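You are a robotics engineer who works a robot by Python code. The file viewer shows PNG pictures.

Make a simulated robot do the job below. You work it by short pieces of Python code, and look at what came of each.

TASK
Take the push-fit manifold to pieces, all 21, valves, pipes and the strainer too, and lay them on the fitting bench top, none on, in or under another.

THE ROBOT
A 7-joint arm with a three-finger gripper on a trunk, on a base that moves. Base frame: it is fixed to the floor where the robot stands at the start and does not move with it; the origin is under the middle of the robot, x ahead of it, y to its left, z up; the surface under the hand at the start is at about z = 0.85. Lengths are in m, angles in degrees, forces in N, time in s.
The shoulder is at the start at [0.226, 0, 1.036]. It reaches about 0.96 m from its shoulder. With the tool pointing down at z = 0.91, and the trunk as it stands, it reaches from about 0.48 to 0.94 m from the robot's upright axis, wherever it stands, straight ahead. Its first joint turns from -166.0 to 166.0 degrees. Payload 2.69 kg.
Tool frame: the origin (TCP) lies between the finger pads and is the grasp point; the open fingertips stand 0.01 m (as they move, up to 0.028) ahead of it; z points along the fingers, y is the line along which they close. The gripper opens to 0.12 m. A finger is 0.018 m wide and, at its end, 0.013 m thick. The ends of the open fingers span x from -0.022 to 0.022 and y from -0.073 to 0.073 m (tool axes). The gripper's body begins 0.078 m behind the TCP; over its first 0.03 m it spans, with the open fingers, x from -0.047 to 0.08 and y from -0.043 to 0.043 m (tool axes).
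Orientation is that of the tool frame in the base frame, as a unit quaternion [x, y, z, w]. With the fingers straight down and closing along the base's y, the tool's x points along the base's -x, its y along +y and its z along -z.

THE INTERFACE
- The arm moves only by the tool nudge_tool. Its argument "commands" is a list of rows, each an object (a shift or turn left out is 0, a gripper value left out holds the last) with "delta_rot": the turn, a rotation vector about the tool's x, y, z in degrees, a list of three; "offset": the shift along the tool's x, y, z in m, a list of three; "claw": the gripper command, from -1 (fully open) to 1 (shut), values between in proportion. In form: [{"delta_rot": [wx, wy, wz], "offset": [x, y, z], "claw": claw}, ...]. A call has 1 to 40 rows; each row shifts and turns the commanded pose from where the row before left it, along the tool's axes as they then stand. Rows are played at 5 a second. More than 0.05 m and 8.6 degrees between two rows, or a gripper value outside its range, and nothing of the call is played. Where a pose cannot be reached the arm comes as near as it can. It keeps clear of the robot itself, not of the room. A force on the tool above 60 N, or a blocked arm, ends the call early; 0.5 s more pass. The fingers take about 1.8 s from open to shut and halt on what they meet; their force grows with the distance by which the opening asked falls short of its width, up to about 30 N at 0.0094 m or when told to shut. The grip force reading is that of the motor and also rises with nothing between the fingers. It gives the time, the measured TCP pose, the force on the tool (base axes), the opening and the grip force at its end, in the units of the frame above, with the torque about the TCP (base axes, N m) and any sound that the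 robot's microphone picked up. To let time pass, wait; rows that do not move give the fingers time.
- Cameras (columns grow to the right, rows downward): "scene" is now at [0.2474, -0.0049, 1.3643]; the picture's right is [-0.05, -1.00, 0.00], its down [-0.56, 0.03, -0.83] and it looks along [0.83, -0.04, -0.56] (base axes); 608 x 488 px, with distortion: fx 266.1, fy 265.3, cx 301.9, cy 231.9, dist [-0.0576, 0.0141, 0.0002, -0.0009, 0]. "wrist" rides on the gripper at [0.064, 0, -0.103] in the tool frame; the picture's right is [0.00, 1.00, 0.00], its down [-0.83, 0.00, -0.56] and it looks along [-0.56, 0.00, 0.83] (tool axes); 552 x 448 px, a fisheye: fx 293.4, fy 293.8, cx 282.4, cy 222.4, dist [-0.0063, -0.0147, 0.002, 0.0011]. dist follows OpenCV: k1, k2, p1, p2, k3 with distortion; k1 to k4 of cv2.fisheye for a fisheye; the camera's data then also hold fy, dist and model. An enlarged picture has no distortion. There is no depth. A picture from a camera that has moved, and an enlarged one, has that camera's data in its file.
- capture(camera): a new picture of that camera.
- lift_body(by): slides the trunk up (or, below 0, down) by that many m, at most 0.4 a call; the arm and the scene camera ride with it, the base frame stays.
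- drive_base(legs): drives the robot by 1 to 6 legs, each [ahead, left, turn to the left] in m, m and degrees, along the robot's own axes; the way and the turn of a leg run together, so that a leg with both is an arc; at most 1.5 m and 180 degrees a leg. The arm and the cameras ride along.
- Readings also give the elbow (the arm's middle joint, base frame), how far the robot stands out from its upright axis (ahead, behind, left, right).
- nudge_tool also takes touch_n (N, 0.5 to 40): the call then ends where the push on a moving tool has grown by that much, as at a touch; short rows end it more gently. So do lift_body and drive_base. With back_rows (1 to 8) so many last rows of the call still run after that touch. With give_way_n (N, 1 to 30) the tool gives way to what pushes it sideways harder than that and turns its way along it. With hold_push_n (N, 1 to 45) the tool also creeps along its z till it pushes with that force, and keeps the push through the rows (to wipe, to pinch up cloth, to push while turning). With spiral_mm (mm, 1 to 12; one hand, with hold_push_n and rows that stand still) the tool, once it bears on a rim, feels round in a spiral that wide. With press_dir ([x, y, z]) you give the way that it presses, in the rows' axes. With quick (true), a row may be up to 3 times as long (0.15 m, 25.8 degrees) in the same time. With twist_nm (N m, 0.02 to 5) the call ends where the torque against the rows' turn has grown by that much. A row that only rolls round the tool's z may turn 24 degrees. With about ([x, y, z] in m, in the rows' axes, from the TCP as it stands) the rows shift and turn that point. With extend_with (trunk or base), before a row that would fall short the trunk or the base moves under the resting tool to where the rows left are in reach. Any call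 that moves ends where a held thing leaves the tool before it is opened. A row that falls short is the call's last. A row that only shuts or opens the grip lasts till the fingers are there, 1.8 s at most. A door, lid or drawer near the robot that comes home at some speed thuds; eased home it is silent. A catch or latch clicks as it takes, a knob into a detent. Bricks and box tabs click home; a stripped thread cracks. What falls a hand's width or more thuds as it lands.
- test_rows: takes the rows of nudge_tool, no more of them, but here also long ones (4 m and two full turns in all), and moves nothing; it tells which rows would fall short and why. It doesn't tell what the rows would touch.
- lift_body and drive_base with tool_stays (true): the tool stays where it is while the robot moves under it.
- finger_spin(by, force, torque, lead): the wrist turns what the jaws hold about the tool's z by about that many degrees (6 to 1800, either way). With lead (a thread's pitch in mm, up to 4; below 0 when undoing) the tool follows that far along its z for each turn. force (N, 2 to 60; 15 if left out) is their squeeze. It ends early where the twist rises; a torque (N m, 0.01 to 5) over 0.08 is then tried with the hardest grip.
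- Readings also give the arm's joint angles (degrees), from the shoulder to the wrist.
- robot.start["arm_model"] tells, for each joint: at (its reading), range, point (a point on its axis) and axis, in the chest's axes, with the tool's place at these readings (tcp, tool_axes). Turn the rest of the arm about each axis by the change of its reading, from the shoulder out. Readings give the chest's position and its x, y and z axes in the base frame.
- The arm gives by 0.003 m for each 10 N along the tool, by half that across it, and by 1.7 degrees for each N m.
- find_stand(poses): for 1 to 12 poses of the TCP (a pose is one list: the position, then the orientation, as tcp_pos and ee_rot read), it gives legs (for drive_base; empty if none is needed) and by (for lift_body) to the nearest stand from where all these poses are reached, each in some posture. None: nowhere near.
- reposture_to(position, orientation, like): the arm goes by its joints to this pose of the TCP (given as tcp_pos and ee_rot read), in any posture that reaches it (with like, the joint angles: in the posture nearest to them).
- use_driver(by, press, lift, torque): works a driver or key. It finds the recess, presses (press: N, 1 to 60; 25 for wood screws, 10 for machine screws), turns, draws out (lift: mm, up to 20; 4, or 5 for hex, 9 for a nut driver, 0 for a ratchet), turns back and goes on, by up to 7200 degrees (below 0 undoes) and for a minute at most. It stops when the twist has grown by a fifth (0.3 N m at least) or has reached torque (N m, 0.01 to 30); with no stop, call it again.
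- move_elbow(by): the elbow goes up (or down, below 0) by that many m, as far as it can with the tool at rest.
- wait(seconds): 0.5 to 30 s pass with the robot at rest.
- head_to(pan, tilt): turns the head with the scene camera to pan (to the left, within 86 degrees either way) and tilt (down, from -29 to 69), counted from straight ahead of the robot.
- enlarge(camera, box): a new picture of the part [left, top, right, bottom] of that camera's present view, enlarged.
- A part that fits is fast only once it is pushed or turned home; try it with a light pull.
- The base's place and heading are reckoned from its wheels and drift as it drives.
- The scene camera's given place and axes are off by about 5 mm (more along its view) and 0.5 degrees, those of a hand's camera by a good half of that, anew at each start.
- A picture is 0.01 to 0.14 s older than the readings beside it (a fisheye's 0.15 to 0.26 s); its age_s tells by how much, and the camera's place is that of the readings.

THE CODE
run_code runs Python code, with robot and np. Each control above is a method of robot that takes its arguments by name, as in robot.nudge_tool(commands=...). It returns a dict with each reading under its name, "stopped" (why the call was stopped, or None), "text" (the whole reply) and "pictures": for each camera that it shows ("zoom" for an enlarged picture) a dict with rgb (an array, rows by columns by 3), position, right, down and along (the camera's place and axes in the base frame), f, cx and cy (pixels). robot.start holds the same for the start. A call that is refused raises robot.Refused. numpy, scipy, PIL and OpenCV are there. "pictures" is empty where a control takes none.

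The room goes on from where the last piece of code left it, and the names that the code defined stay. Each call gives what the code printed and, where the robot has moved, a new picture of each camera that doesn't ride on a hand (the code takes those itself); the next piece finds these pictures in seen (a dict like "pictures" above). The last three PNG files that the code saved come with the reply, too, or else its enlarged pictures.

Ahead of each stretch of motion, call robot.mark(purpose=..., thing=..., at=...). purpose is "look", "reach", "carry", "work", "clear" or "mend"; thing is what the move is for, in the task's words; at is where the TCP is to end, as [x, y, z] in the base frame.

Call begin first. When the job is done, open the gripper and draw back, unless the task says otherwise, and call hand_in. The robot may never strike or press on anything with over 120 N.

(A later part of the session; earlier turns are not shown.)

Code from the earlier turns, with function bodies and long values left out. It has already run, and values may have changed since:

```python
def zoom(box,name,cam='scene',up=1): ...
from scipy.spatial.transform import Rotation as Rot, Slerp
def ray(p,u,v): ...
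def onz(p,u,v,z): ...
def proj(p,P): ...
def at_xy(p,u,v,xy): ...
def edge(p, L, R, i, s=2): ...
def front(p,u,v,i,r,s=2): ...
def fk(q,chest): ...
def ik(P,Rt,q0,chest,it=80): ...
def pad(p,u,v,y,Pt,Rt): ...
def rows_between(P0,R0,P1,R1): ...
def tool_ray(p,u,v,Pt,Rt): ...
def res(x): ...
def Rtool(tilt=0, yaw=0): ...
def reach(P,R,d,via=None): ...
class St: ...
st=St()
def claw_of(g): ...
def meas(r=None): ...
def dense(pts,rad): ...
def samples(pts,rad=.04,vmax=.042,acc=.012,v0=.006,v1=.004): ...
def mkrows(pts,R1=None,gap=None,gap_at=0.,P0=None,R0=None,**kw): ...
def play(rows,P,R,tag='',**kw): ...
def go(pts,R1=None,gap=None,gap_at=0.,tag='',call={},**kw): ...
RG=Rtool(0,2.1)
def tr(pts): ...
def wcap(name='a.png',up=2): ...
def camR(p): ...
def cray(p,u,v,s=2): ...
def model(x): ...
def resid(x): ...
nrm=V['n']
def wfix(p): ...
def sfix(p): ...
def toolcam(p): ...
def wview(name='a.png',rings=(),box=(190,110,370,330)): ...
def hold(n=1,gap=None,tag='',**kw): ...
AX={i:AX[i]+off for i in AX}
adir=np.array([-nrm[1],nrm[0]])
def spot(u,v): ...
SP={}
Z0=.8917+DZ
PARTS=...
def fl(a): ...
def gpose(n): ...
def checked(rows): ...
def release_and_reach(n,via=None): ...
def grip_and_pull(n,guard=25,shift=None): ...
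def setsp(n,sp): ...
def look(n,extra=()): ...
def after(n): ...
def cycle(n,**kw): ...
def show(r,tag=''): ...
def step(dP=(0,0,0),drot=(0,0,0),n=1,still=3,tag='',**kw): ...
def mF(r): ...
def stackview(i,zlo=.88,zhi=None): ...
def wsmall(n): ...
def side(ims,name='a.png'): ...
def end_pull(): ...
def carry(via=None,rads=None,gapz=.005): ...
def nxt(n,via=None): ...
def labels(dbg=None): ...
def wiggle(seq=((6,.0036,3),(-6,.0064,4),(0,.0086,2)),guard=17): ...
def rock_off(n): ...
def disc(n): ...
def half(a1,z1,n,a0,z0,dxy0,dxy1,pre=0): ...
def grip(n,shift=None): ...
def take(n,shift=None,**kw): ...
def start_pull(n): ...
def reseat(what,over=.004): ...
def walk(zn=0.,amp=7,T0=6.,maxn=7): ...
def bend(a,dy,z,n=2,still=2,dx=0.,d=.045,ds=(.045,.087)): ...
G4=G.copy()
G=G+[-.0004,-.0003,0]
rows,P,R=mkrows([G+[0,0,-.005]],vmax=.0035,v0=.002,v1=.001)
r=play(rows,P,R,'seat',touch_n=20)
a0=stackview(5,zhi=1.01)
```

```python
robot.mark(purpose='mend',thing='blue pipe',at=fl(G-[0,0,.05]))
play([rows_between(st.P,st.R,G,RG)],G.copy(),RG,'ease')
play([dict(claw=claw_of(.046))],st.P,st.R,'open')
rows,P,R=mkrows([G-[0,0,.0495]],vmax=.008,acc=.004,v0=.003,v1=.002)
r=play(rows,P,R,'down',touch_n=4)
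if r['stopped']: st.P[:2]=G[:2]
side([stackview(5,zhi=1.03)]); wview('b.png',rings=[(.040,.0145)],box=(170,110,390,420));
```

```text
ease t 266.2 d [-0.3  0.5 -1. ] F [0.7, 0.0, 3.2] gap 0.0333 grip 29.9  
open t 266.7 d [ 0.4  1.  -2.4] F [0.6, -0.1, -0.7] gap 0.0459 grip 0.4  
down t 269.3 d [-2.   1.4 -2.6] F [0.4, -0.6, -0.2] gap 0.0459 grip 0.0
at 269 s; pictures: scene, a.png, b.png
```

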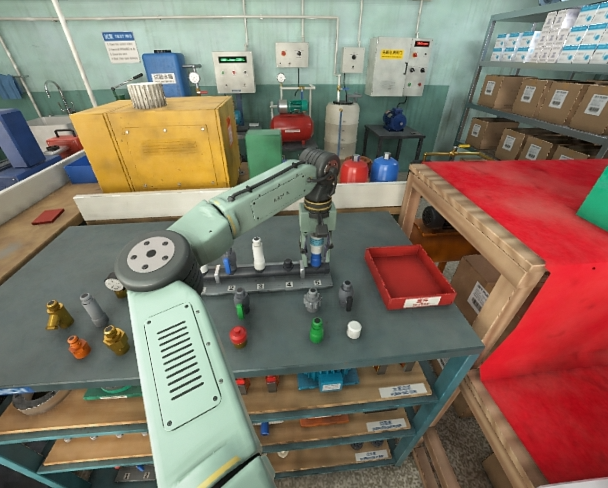

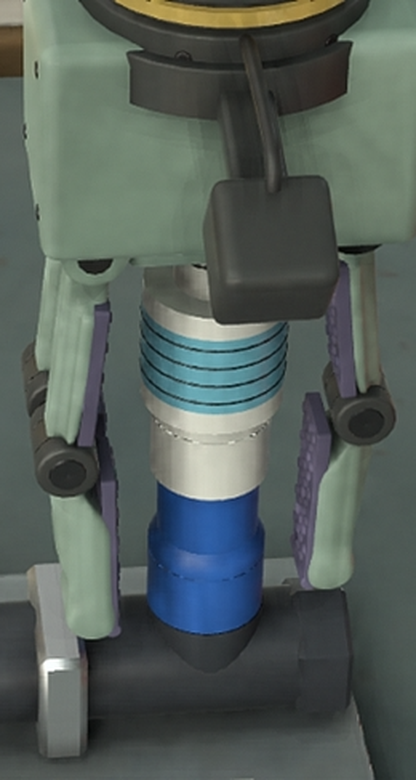

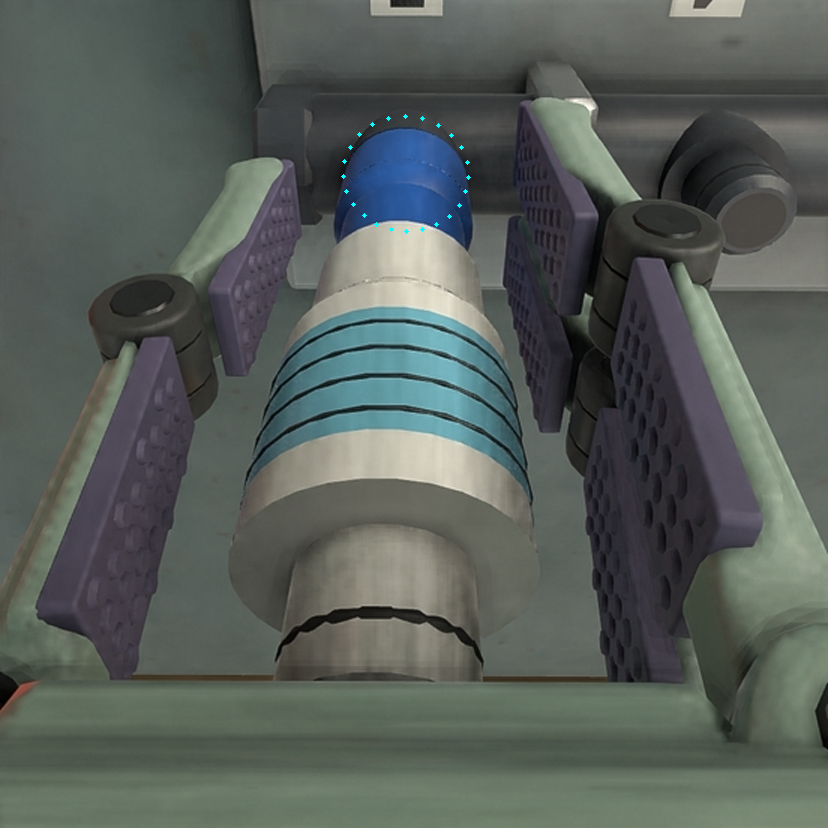

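```python
tgt=st.P+[.001,-.0004,0]; row=rows_between(st.P,st.R,tgt,st.R); row['claw']=claw_of(.036)
r=play([row,dict(claw=claw_of(.016)),dict(offset=[0,0,0])],tgt,st.R,'grip'); GB=st.P.copy()
r=play([dict(offset=[0,0,.002])]*3+[dict(offset=[0,0,0])]*2,st.P-[0,0,.006],st.R,'press')
side([stackview(5,zhi=1.03)]); wview('b.png',rings=[(.038,.0145)],box=(170,110,390,420));
```

```text
grip t 270.3 d [-1.7  0.8 -1.5] F [-0.3, -1.6, 0.2] gap 0.0284 grip 30.2  snap
press t 271.4 d [-1.6  0.8  4.5] F [-4.5, -1.4, 10.3] gap 0.0284 grip 29.6
at 271 s; pictures: scene, a.png, b.png
```

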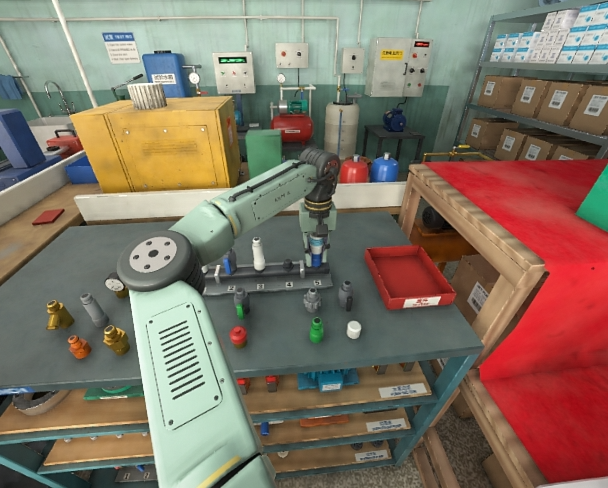

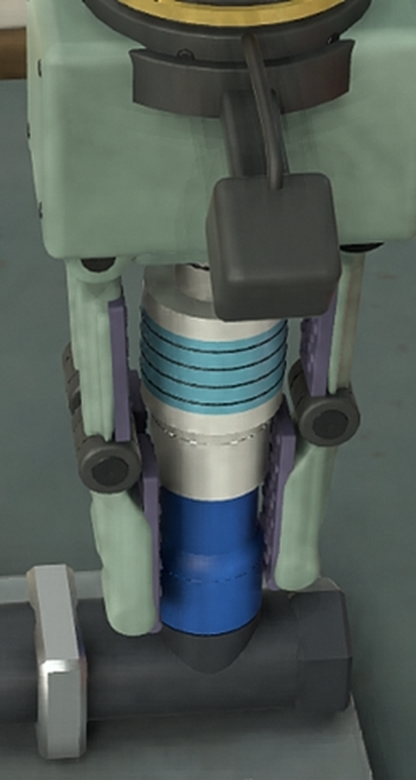

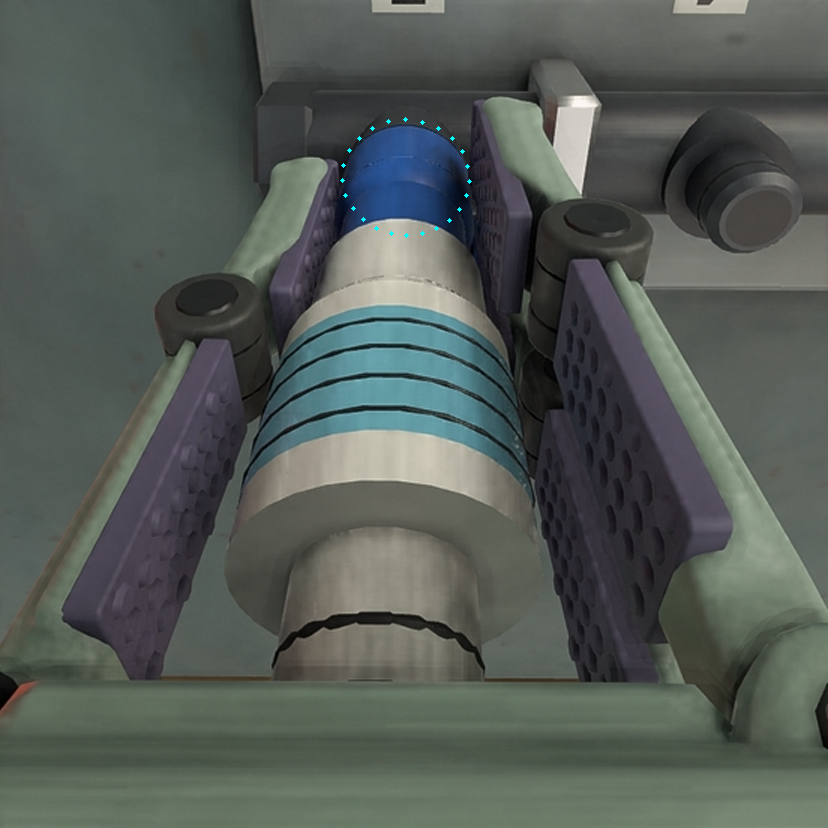

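```python
play([rows_between(st.P,st.R,GB,RG)],GB.copy(),RG,'ease')
play([dict(claw=claw_of(.046))],st.P,st.R,'open')
Gf=np.array([*(AX[5]+[0,-.0004]),gpose('filter')[2]+.001])
robot.mark(purpose='reach',thing='filter',at=fl(Gf))
go([Gf],vmax=.018,acc=.008,v0=.004,v1=.003,tag='up')
PARTS['filter']=(5,)+PARTS['filter'][1:]
grip('filter'); G=st.held['G']; a0=stackview(5,zhi=1.01)
robot.mark(purpose='work',thing='filter',at=fl(G+[0,0,.013]))
r,F,T=bend(3,.004,.002,n=3)
side([a0,stackview(5,zhi=1.01),wsmall('filter')])
```

```text
ease t 271.8 d [-1.6  0.8 -1.5] F [-6.4, -1.7, 1.1] gap 0.0284 grip 30.0  
open t 273.0 d [-1.7  0.8 -1.5] F [-0.5, 0.2, 0.9] gap 0.0457 grip 0.1  
up t 274.5 d [-1.7  1.5 -3.3] F [0.2, 0.3, 0.4] gap 0.0457 grip 0.0  
disc [-3.  -1.1] dia 13.6 48
grip t 276.1 d [-0.6  1.9 -2.6] F [0.6, 1.8, -0.1] gap 0.0327 grip 29.6  
a 3 dy 4.0 z 2.0 F [ 1.6  -2.61 -7.34] T [-0.77 -0.01 -0.01] Mx [-0.65 -0.54] My [0.06 0.13]
at 277 s; pictures: scene, a.png
```

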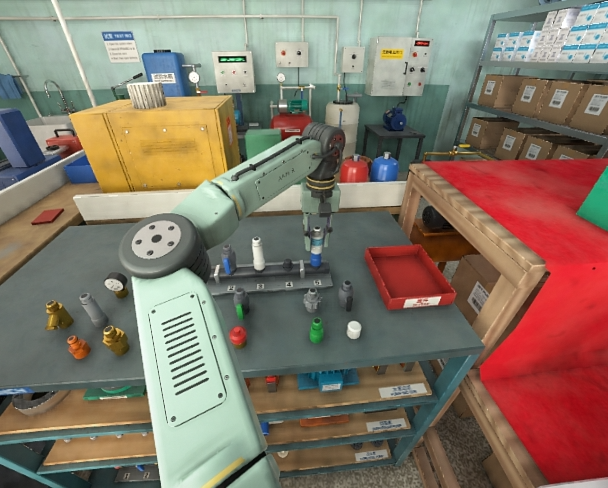

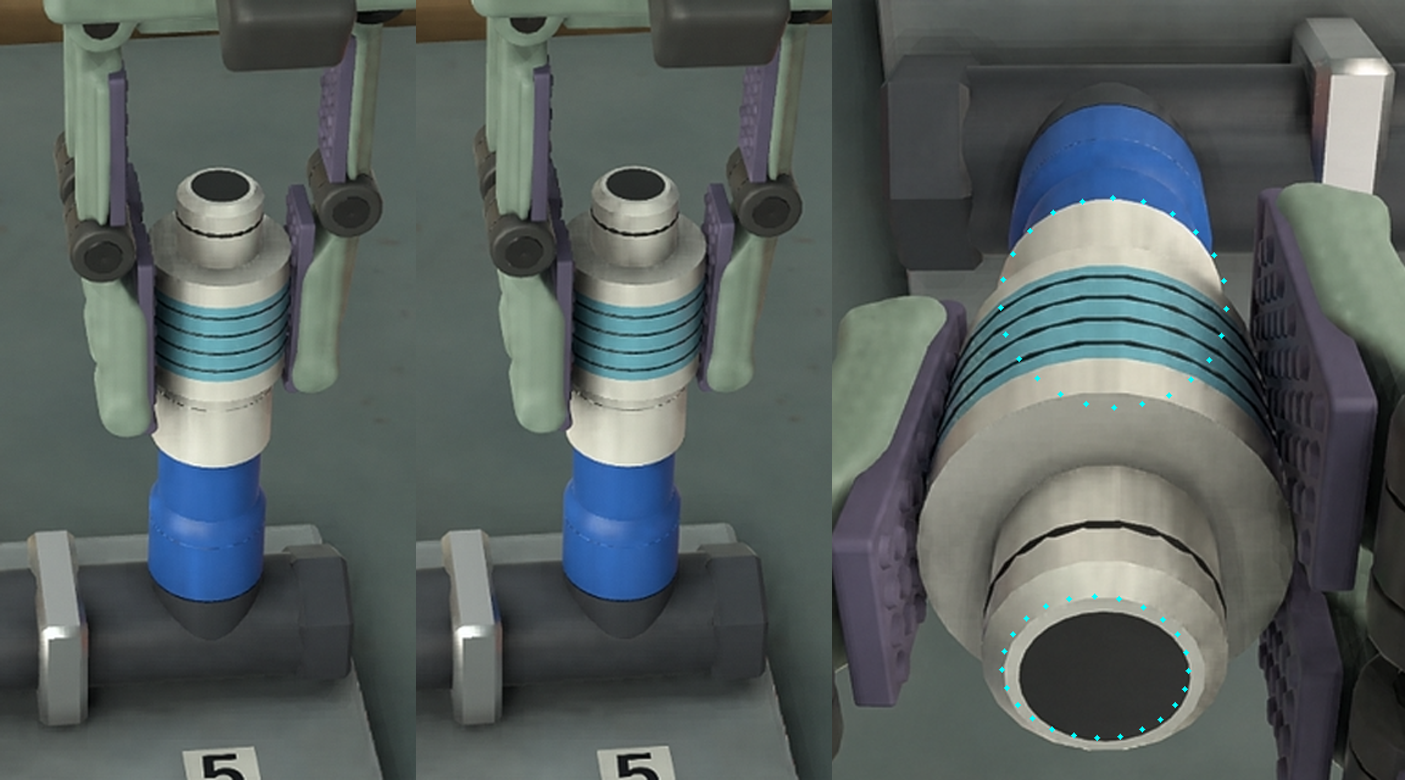

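```python
dy=.006; a=2.7
r,F,T=bend(a,dy,.002,n=1,dx=.0003)
for z in (.0035,.005,.0065,.008):
    if r.get('heard') or r['stopped']: break
    dy+=np.clip((F[1]-T[0]/.087)*.0003,-.0012,.0012)
    r,F,T=bend(a,dy,z,n=1,dx=.0003)
side([a0,stackview(5,zhi=1.01),wsmall('filter')])
```

```text
a 2.7 dy 6.0 z 2.0 F [ 1.61 -7.07 -8.3 ] T [-0.74 -0.08  0.06] Mx [-0.42 -0.12] My [-0.01  0.06]  
a 2.7 dy 6.4 z 3.5 F [ 0.87 -8.01 -2.51] T [-0.7  -0.02  0.03] Mx [-0.34 -0.  ] My [0.02 0.06]  pop
at 279 s; pictures: scene, a.png
```

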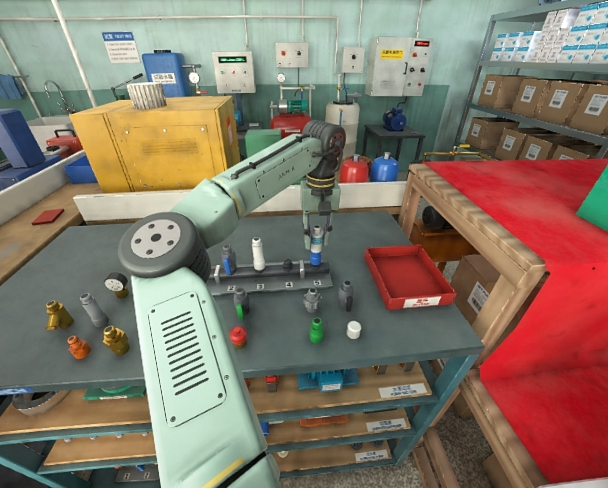

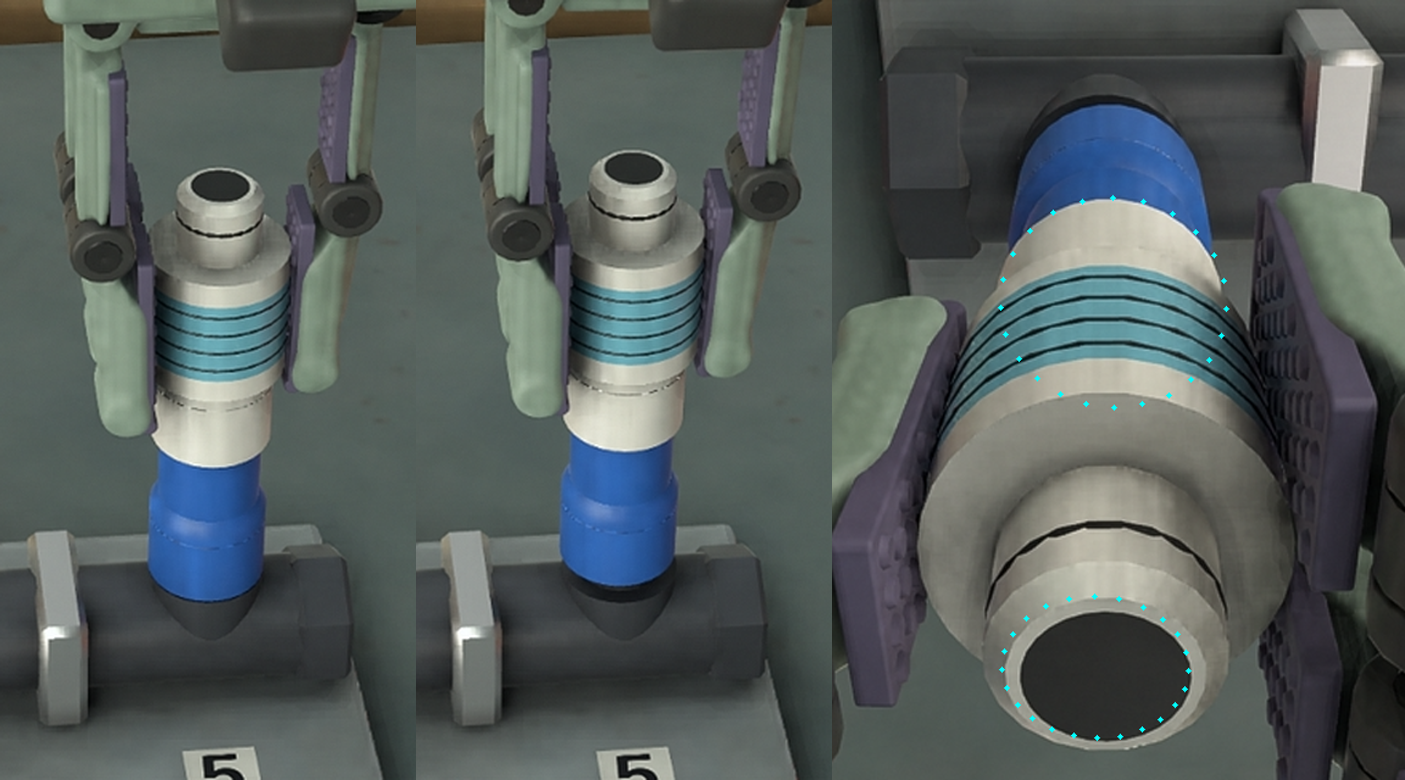

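```python
robot.mark(purpose='mend',thing='blue pipe',at=fl(GB))
r,F,T=bend(0,0,-.0025,n=3,still=0)
play([dict(claw=claw_of(.046))],st.P,st.R,'open')
rows,P,R=mkrows([GB+[-.0003,0,0]],vmax=.008,acc=.004,v0=.003,v1=.002)
r=play(rows,P,R,'down',touch_n=4)
if r['stopped']: raise RuntimeError('touched')
r=play([dict(claw=claw_of(.016)),dict(offset=[0,0,0])],st.P,st.R,'grip')
if 'snap' not in str(r.get('heard')):
    r=play([dict(offset=[0,0,.002])]*2+[dict(offset=[0,0,0])],st.P-[0,0,.004],st.R,'press')
side([stackview(5,zhi=1.03)]); wview('b.png',rings=[(.038,.0145)],box=(170,110,390,420)); print(st.P,GB,Z0)
```

```text
a 0 dy 0 z -2.5 F [1.8 2.7 1.3] T [ 0.18 -0.07 -0.01] Mx [ 0.06 -0.05] My [0.01 0.09]  
open t 280.3 d [-1.1 -1.4  0.5] F [0.7, 0.0, 0.6] gap 0.0454 grip 0.1  
down t 282.8 d [-0.1 -0.8 -1.1] F [0.3, -0.1, 0.7] gap 0.0454 grip 0.1  
grip t 283.9 d [-1.5  0.1 -0.8] F [-1.1, 4.3, 0.7] gap 0.0286 grip 30.4  snap
[ 0.7961 -0.0698  0.9334] [ 0.7964 -0.0698  0.9334] 0.8931
at 284 s; pictures: scene, a.png, b.png
```

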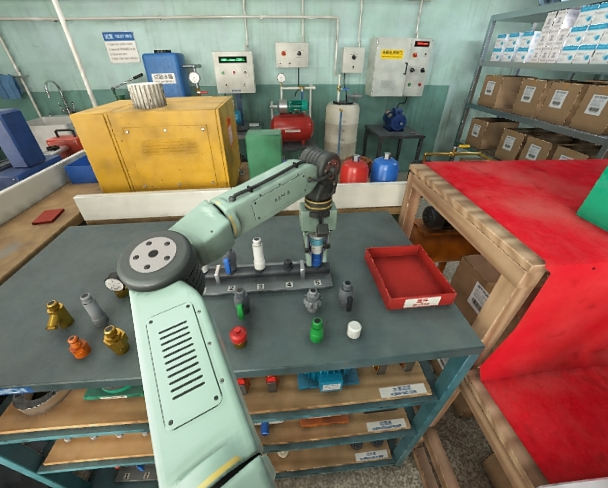

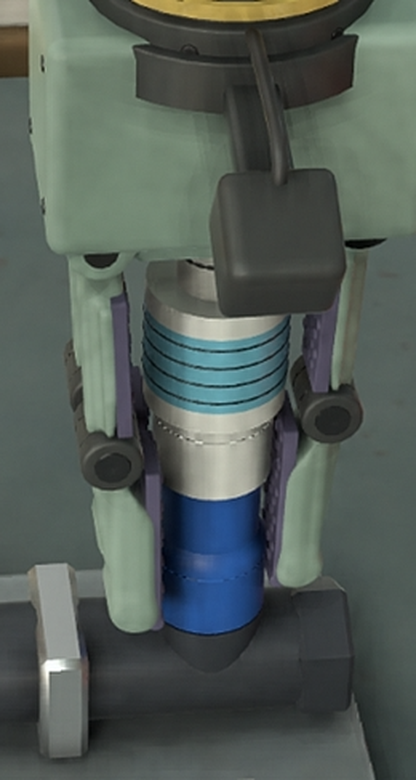

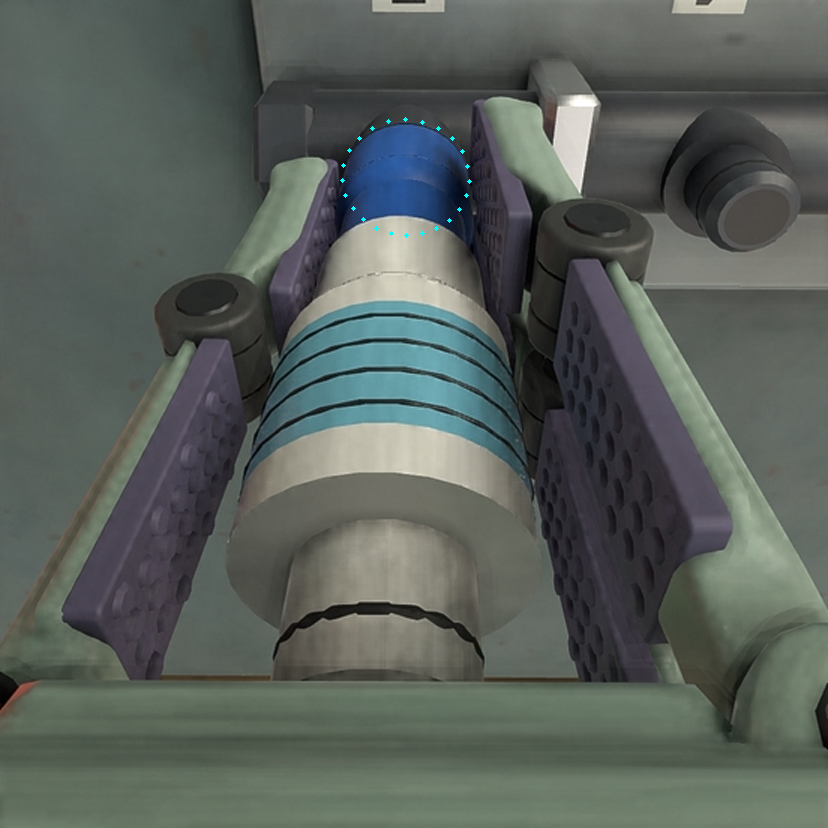

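```python
G=np.array([.7960,-.0680,.9524])
def tw(a,dy,z,n=2,still=2,dx=0.,claw=None):
    Q=Rot.from_rotvec(np.r_[nrm,0]*np.radians(a)).as_matrix(); Pn=G+[dx,dy,z]; Rn=Q@RG
    sl=Slerp([0,1],Rot.from_matrix([st.R,Rn])); rows=[];P,R=st.P.copy(),st.R.copy()
    for k in range(1,n+1):
        Pk=st.P+(Pn-st.P)*k/n; Rk=sl(k/n).as_matrix(); rows.append(rows_between(P,R,Pk,Rk)); P,R=Pk,Rk
    if claw is not None: rows[0]['claw']=claw_of(claw)
    r=robot.nudge_tool(commands=rows+[dict(offset=[0,0,0])]*still); st.r=r; st.P,st.R=P,R
    F=mF(r); T=np.array(r['torque']); act=np.degrees(Rot.from_matrix(meas(r)[1]@RG.T).as_rotvec())
    print('a',a,'act',np.round(act,1),'dy',round(dy*1000,1),'z',round(z*1000,1),'d',np.round((meas(r)[0]-P)*1000,1),'F',F,'T',T,'gap',r['finger_gap'],'grip',r['grip_force'],r['stopped'] or '',r.get('heard','')); return r,F,T
Q=Rot.from_rotvec(np.r_[nrm,0]*np.radians(22)).as_matrix()
print(robot.test_rows(commands=[rows_between(st.P,st.R,G,Q@RG)])['text'])
robot.mark(purpose='mend',thing='filter',at=fl(G))
play([dict(claw=claw_of(.051))],st.P,st.R,'open')
r,F,T=tw(13,0,0,n=5,still=0)
za=zoom([292,222,348,276],'a.png',up=1.6); wview('b.png',box=(170,110,390,420));
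```

```text
every row is in reach
open t 284.8 d [-0.8 -0.8  0.2] F [0.6, 0.3, 1.4] gap 0.0504 grip 0.1  
a 13 act [13.   0.6  0.1] dy 0 z 0 d [-0.5  0.2 -0.2] F [ 0.   0.7 -0.1] T [-0.02 -0.01 -0.04] gap 0.0504 grip 0.0
at 287 s; pictures: scene, a.png, b.png
```

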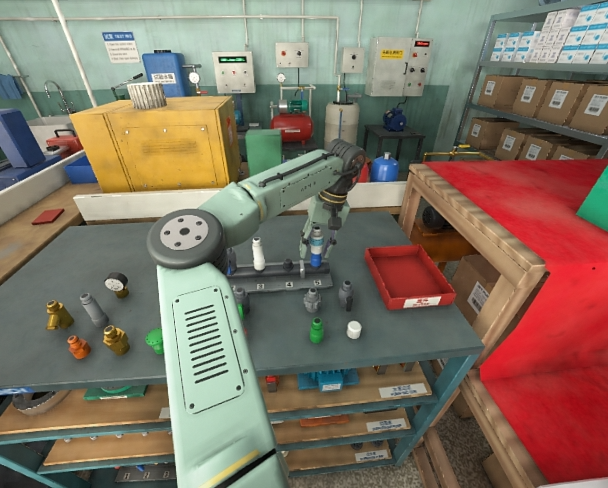

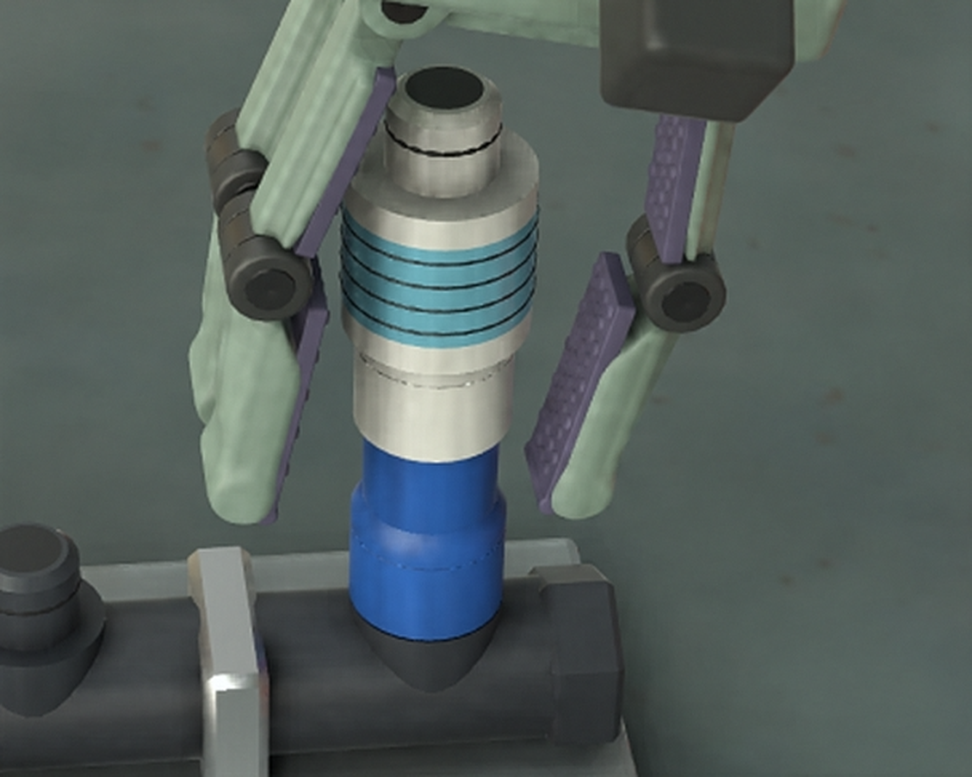

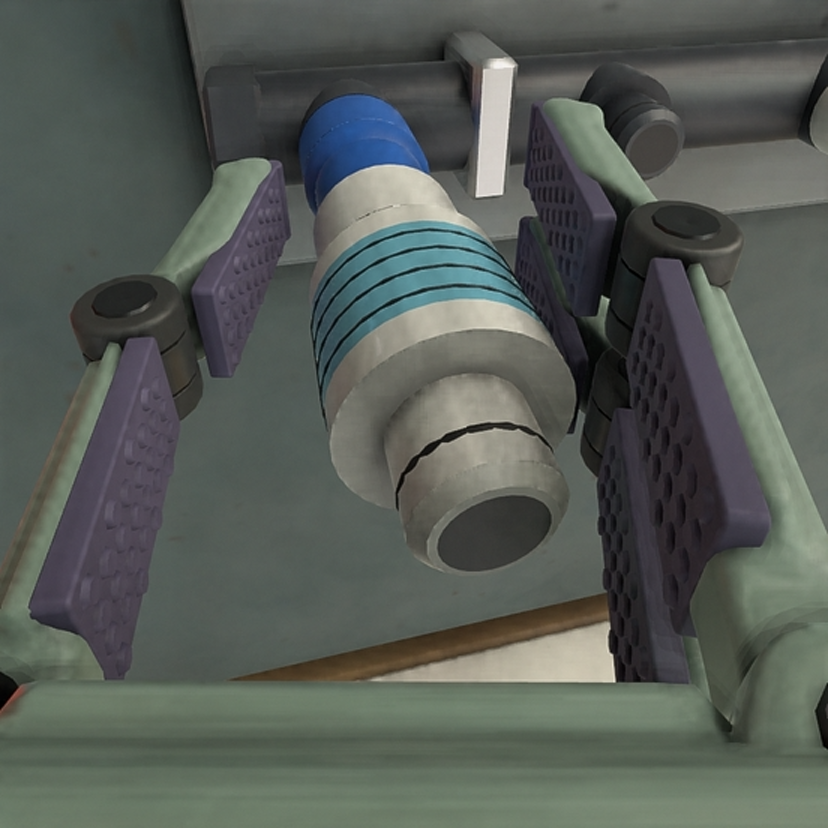

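```python
dy=.001
r,F,T=tw(13,dy,.0005,n=1,still=4,claw=.032)
za=zoom([292,222,348,276],'a.png',up=1.6); wview('b.png',box=(170,110,390,420));
```

```text
a 13 act [11.7  0.4  0.1] dy 1.0 z 0.5 d [-0.8 -1.5 -1. ] F [-0.27 -3.4  -2.16] T [-0.61  0.03  0.01] gap 0.0378 grip 13.8
at 288 s; pictures: scene, a.png, b.png
```

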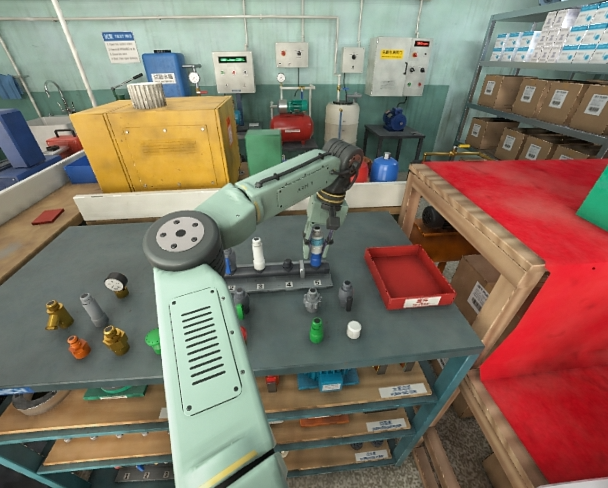

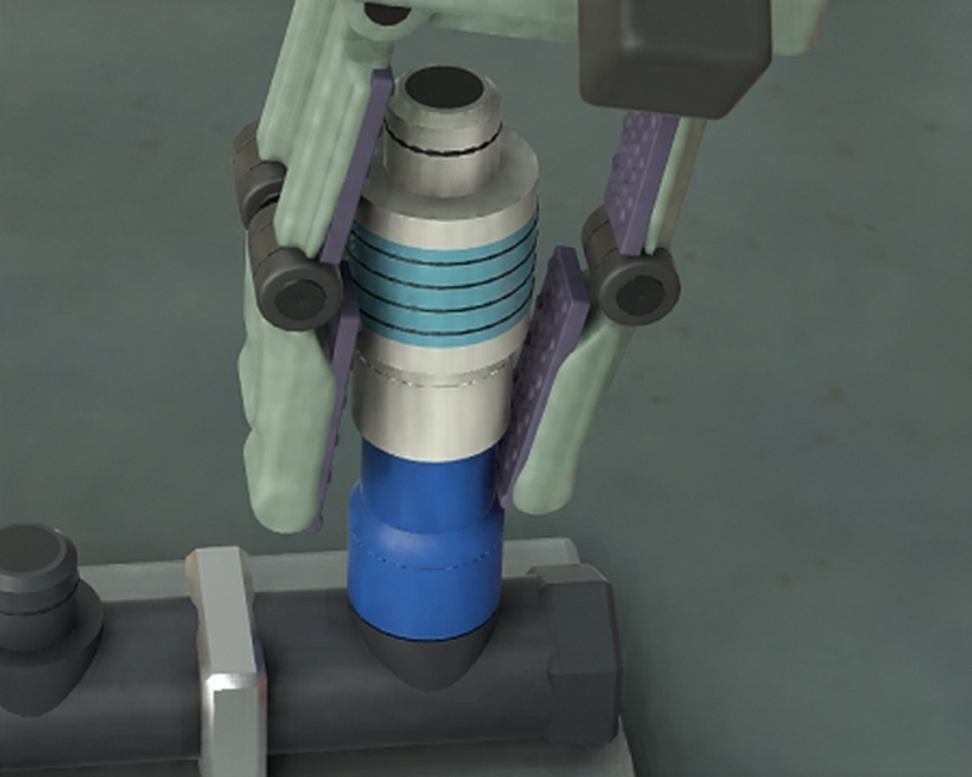

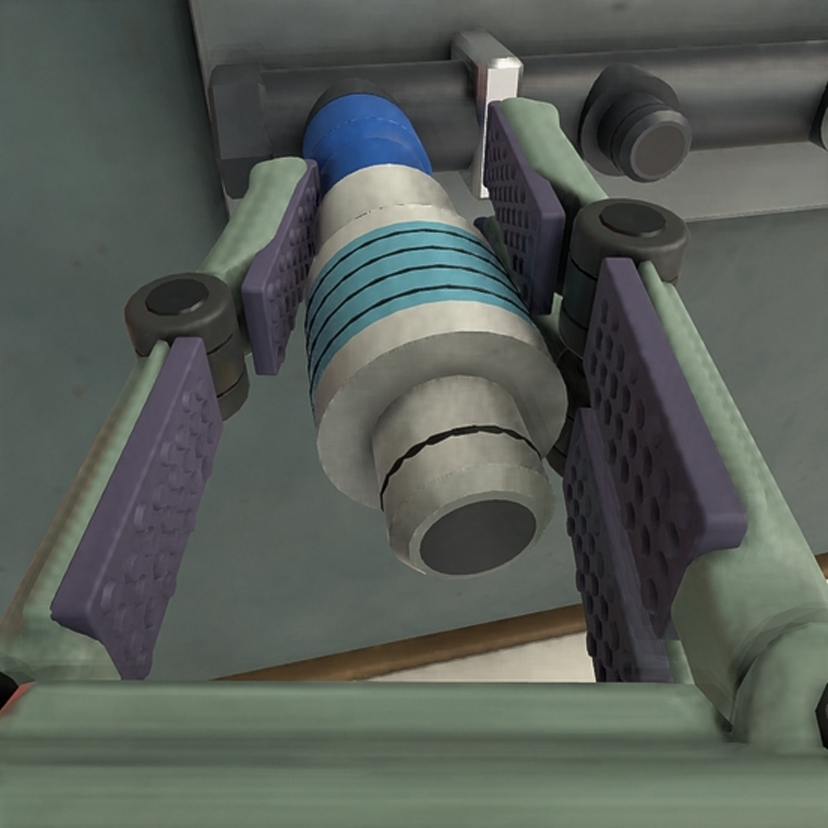

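```python
robot.mark(purpose='work',thing='filter',at=fl(G+[0,0,.002]))
dy=.0002; z=.001
for a,cl in ((15.5,.029),(18,None),(20.5,None)):
    r,F,T=tw(a,dy,z,n=2,claw=cl)
    if r.get('heard') or r['stopped'] or abs(T[0])>2.6: break
    dy+=np.clip((F[1]+2)*.0003,-.001,.001); z+=np.clip((F[2]+3)*.0003,-.001,.001)
za=zoom([292,222,348,276],'a.png',up=1.6); wview('b.png',box=(170,110,390,420));
```

```text
a 15.5 act [12.2  0.7  0.1] dy 0.2 z 1.0 d [-0.7 -1.1 -1.5] F [ 1.78 -2.81 -3.85] T [-1.79 -0.15  0.09] gap 0.0378 grip 28.5  
a 18 act [16.1  0.4 -0. ] dy -0.0 z 0.7 d [ 0.1 -2.9  1.5] F [ 2.66 -7.76 -1.66] T [-0.87 -0.03  0.  ] gap 0.0371 grip 27.0  pop
at 291 s; pictures: scene, a.png, b.png
```

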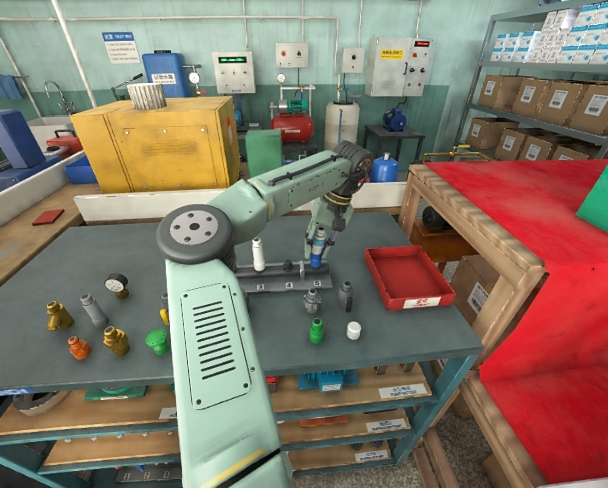

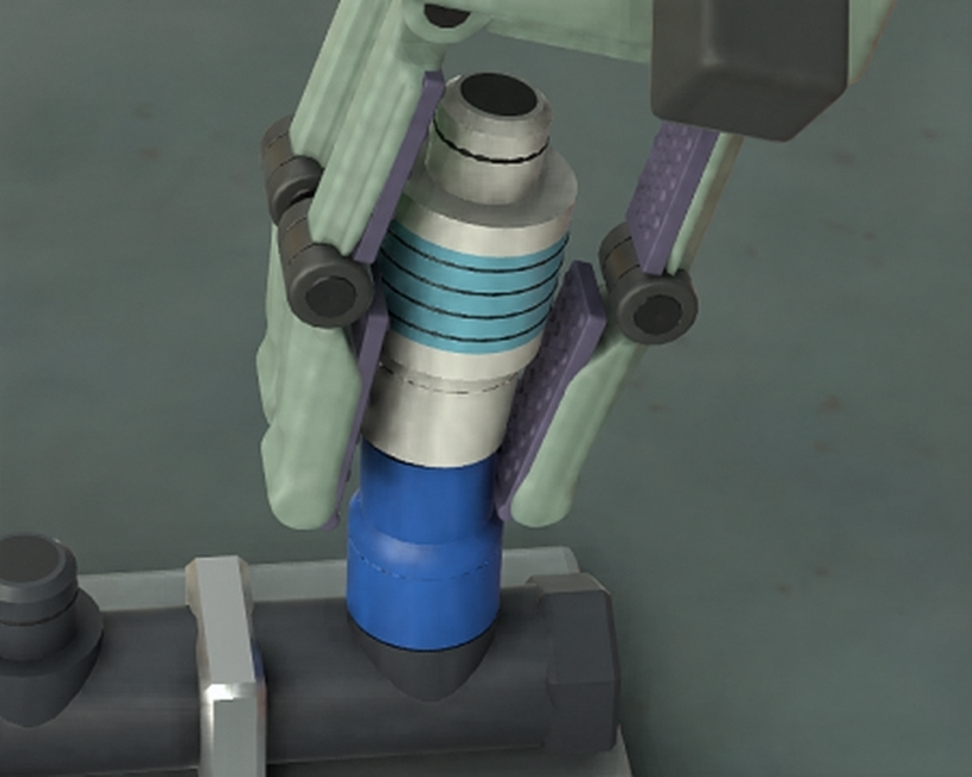

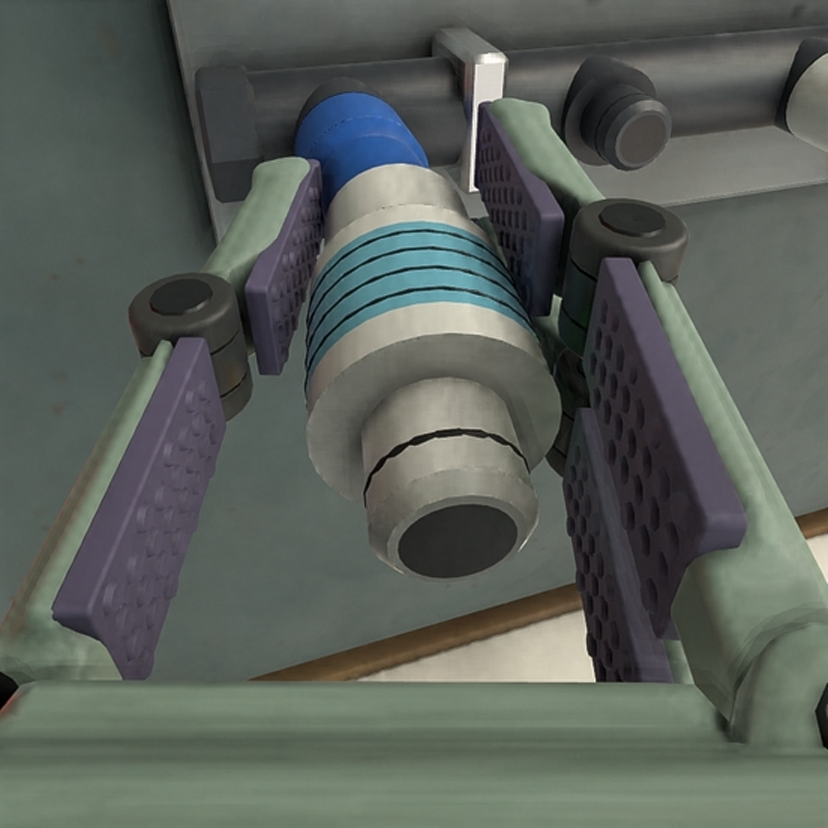

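```python
robot.mark(purpose='work',thing='filter',at=fl(G+[0,0,.027]))
r,F,T=tw(15.5,-.0023,.002,n=2,still=1,claw=.0335)
r,F,T=tw(9,-.0014,.0058,n=4,still=1,claw=.0305)
za=zoom([292,222,348,276],'a.png',up=1.6); wview('b.png',box=(170,110,390,420));
```

```text
a 15.5 act [15.2  0.5 -0. ] dy -2.3 z 2.0 d [ 0.1 -1.3  0.2] F [ 2.5 -5.  -1.8] T [-0.26 -0.05  0.03] gap 0.0365 grip 7.0  
a 9 act [ 9.   0.6 -0.1] dy -1.4 z 5.8 d [-1.5  0.  -1.7] F [ 0.2 -3.9  0.2] T [-0.11  0.02 -0.01] gap 0.0324 grip 3.5
at 294 s; pictures: scene, a.png, b.png
```

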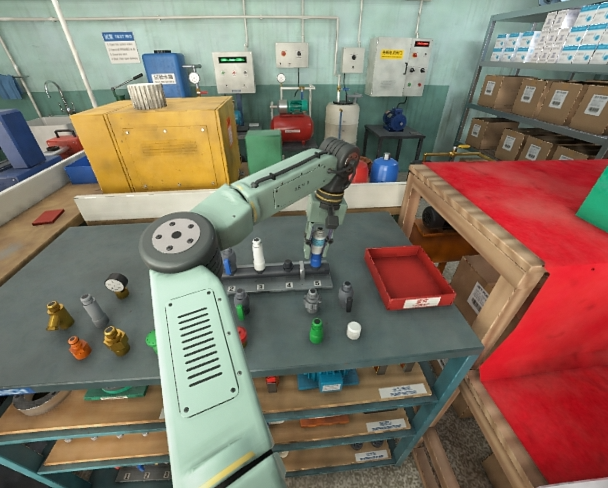

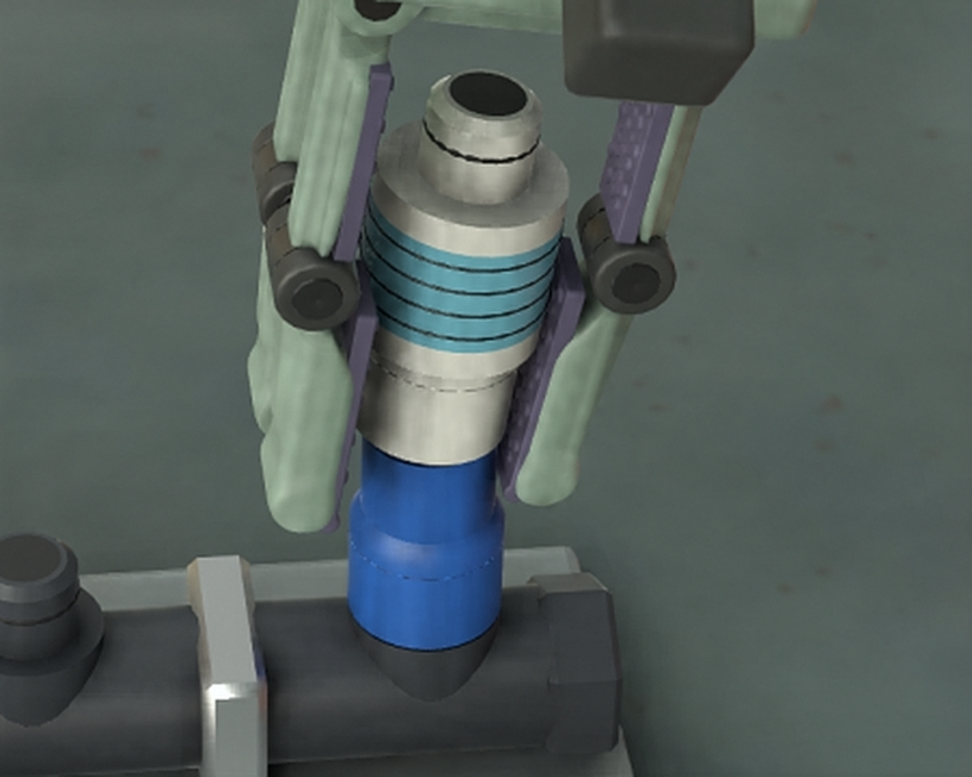

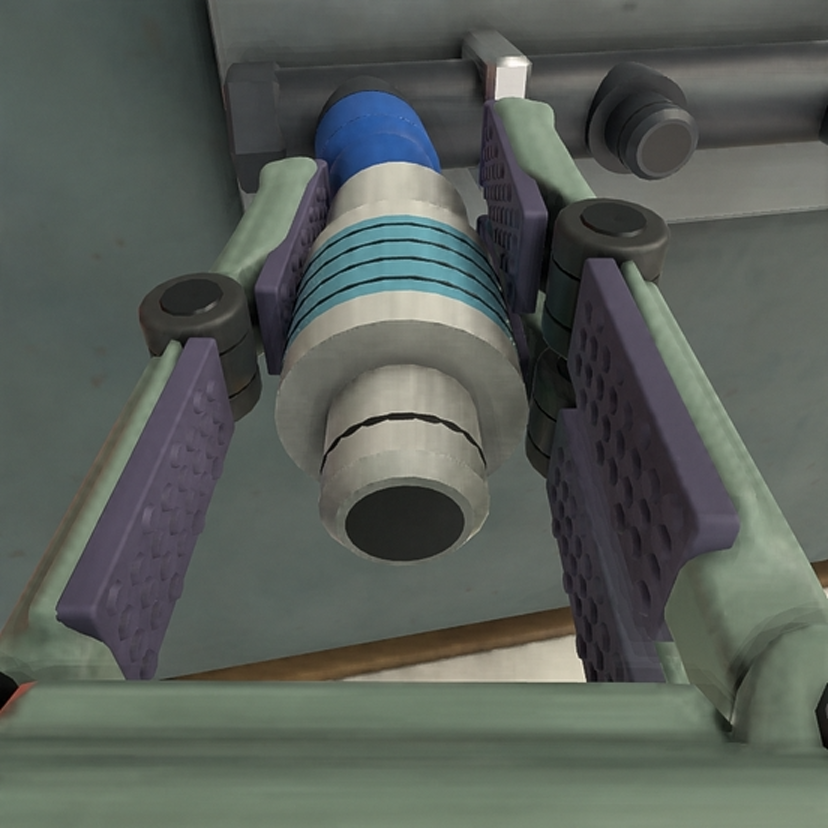

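```python
r,F,T=tw(8,-.0032,.0105,n=3,still=0,claw=.025)
if 'snap' not in str(r.get('heard')) and F[2]>-8:
    r,F,T=tw(1,-.0012,.0175,n=3,still=0,claw=.020)
    if F[2]>-8: r,F,T=tw(0,-.001,.034,n=3,still=0)
za=zoom([292,215,348,276],'a.png',up=1.6); wview('b.png',rings=[(.022,.0145),(.022-.07,.0075)],box=(170,110,390,420));
```

```text
a 8 act [ 7.9  0.4 -0.3] dy -3.2 z 10.5 d [-1.3  0.1 -2.3] F [-0.7 -1.  -1.5] T [-0.07  0.   -0.01] gap 0.0318 grip 15.0  
a 1 act [ 0.9  0.  -0. ] dy -1.2 z 17.5 d [-1.4  0.  -0.3] F [-1.4 -0.6 -0.6] T [0.02 0.   0.  ] gap 0.0324 grip 28.7  
a 0 act [-0.1  0.1 -0. ] dy -1.0 z 34.0 d [-0.8  0.4 -0.2] F [-0.9  0.1 -0.8] T [-0.03  0.02 -0.01] gap 0.0324 grip 28.6
at 296 s; pictures: scene, a.png, b.png
```

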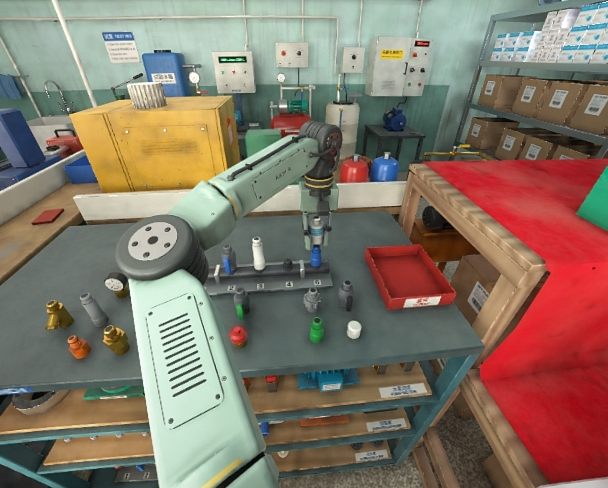

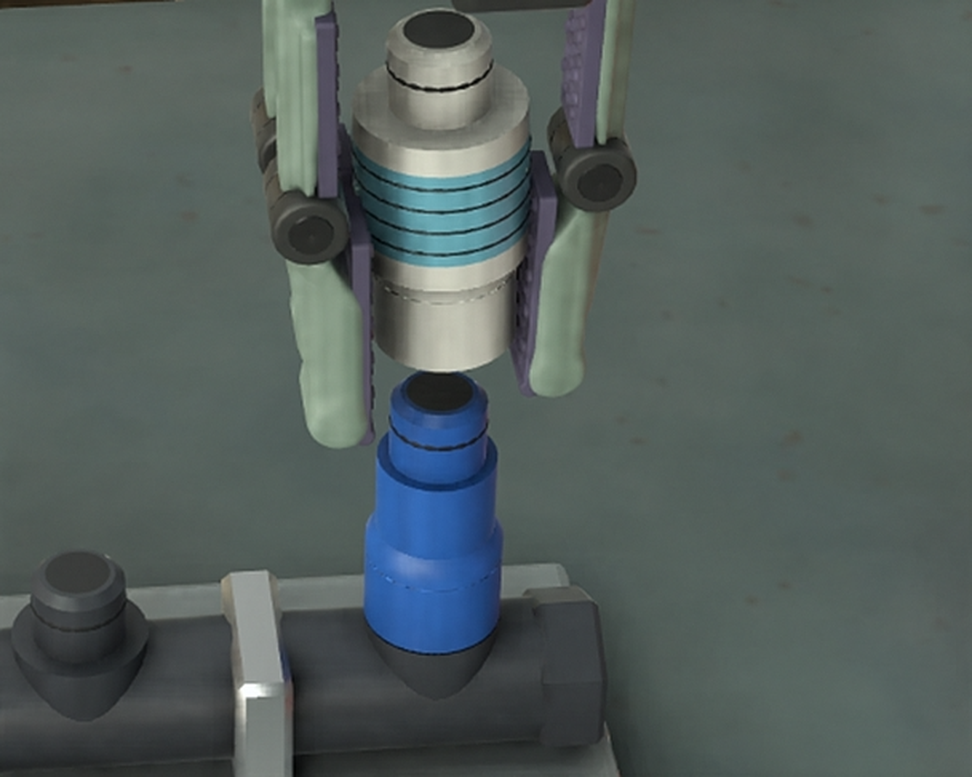

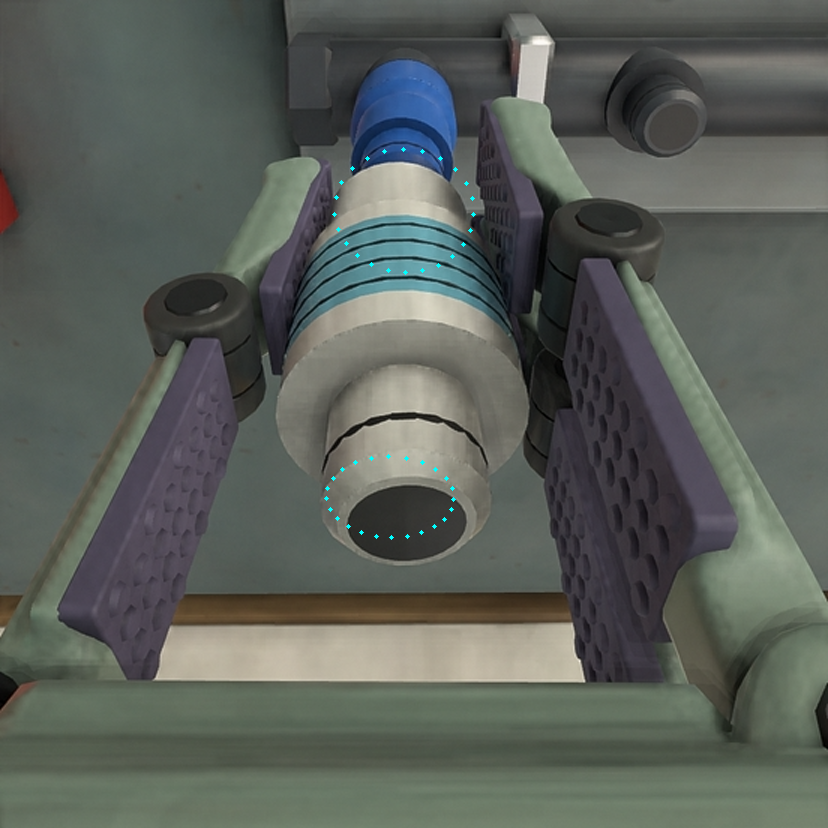

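```python
st.held=dict(name='filter',h=.07,w=.0324,zb=.028,sp='B2',i=5,G=st.P-[0,0,.03])
carry([[*(AX[5]-nrm*.08+adir*.03),.995],[*SP['B2'],.975]],[.05,.05])
robot.mark(purpose='clear',thing='filter',at=fl(st.P))
r=play([dict(claw=claw_of(.0362)),dict(offset=[0,0,0]),dict(offset=[0,0,0])],st.P,st.R,'ease')
wview('b.png',rings=[(.028,.0145),(.028-.07,.0075)],box=(170,110,390,420));
```

```text
carry t 299.0 d [-2.5  1.4 -3.5] F [0.5, -0.1, -1.3] gap 0.0324 grip 28.8  
down t 300.0 d [-2.2  0.3 15.2] F [0.1, 0.8, 0.0] gap 0.0324 grip 29.3 stopped in row 3: the force on the tool changed by as much as was aske 
touch z vs expected (mm) 2.2
ease t 301.0 d [-2.3  0.4  0.4] F [-1.4, 0.6, -0.3] gap 0.036 grip 0.3
at 301 s; pictures: scene, b.png
```

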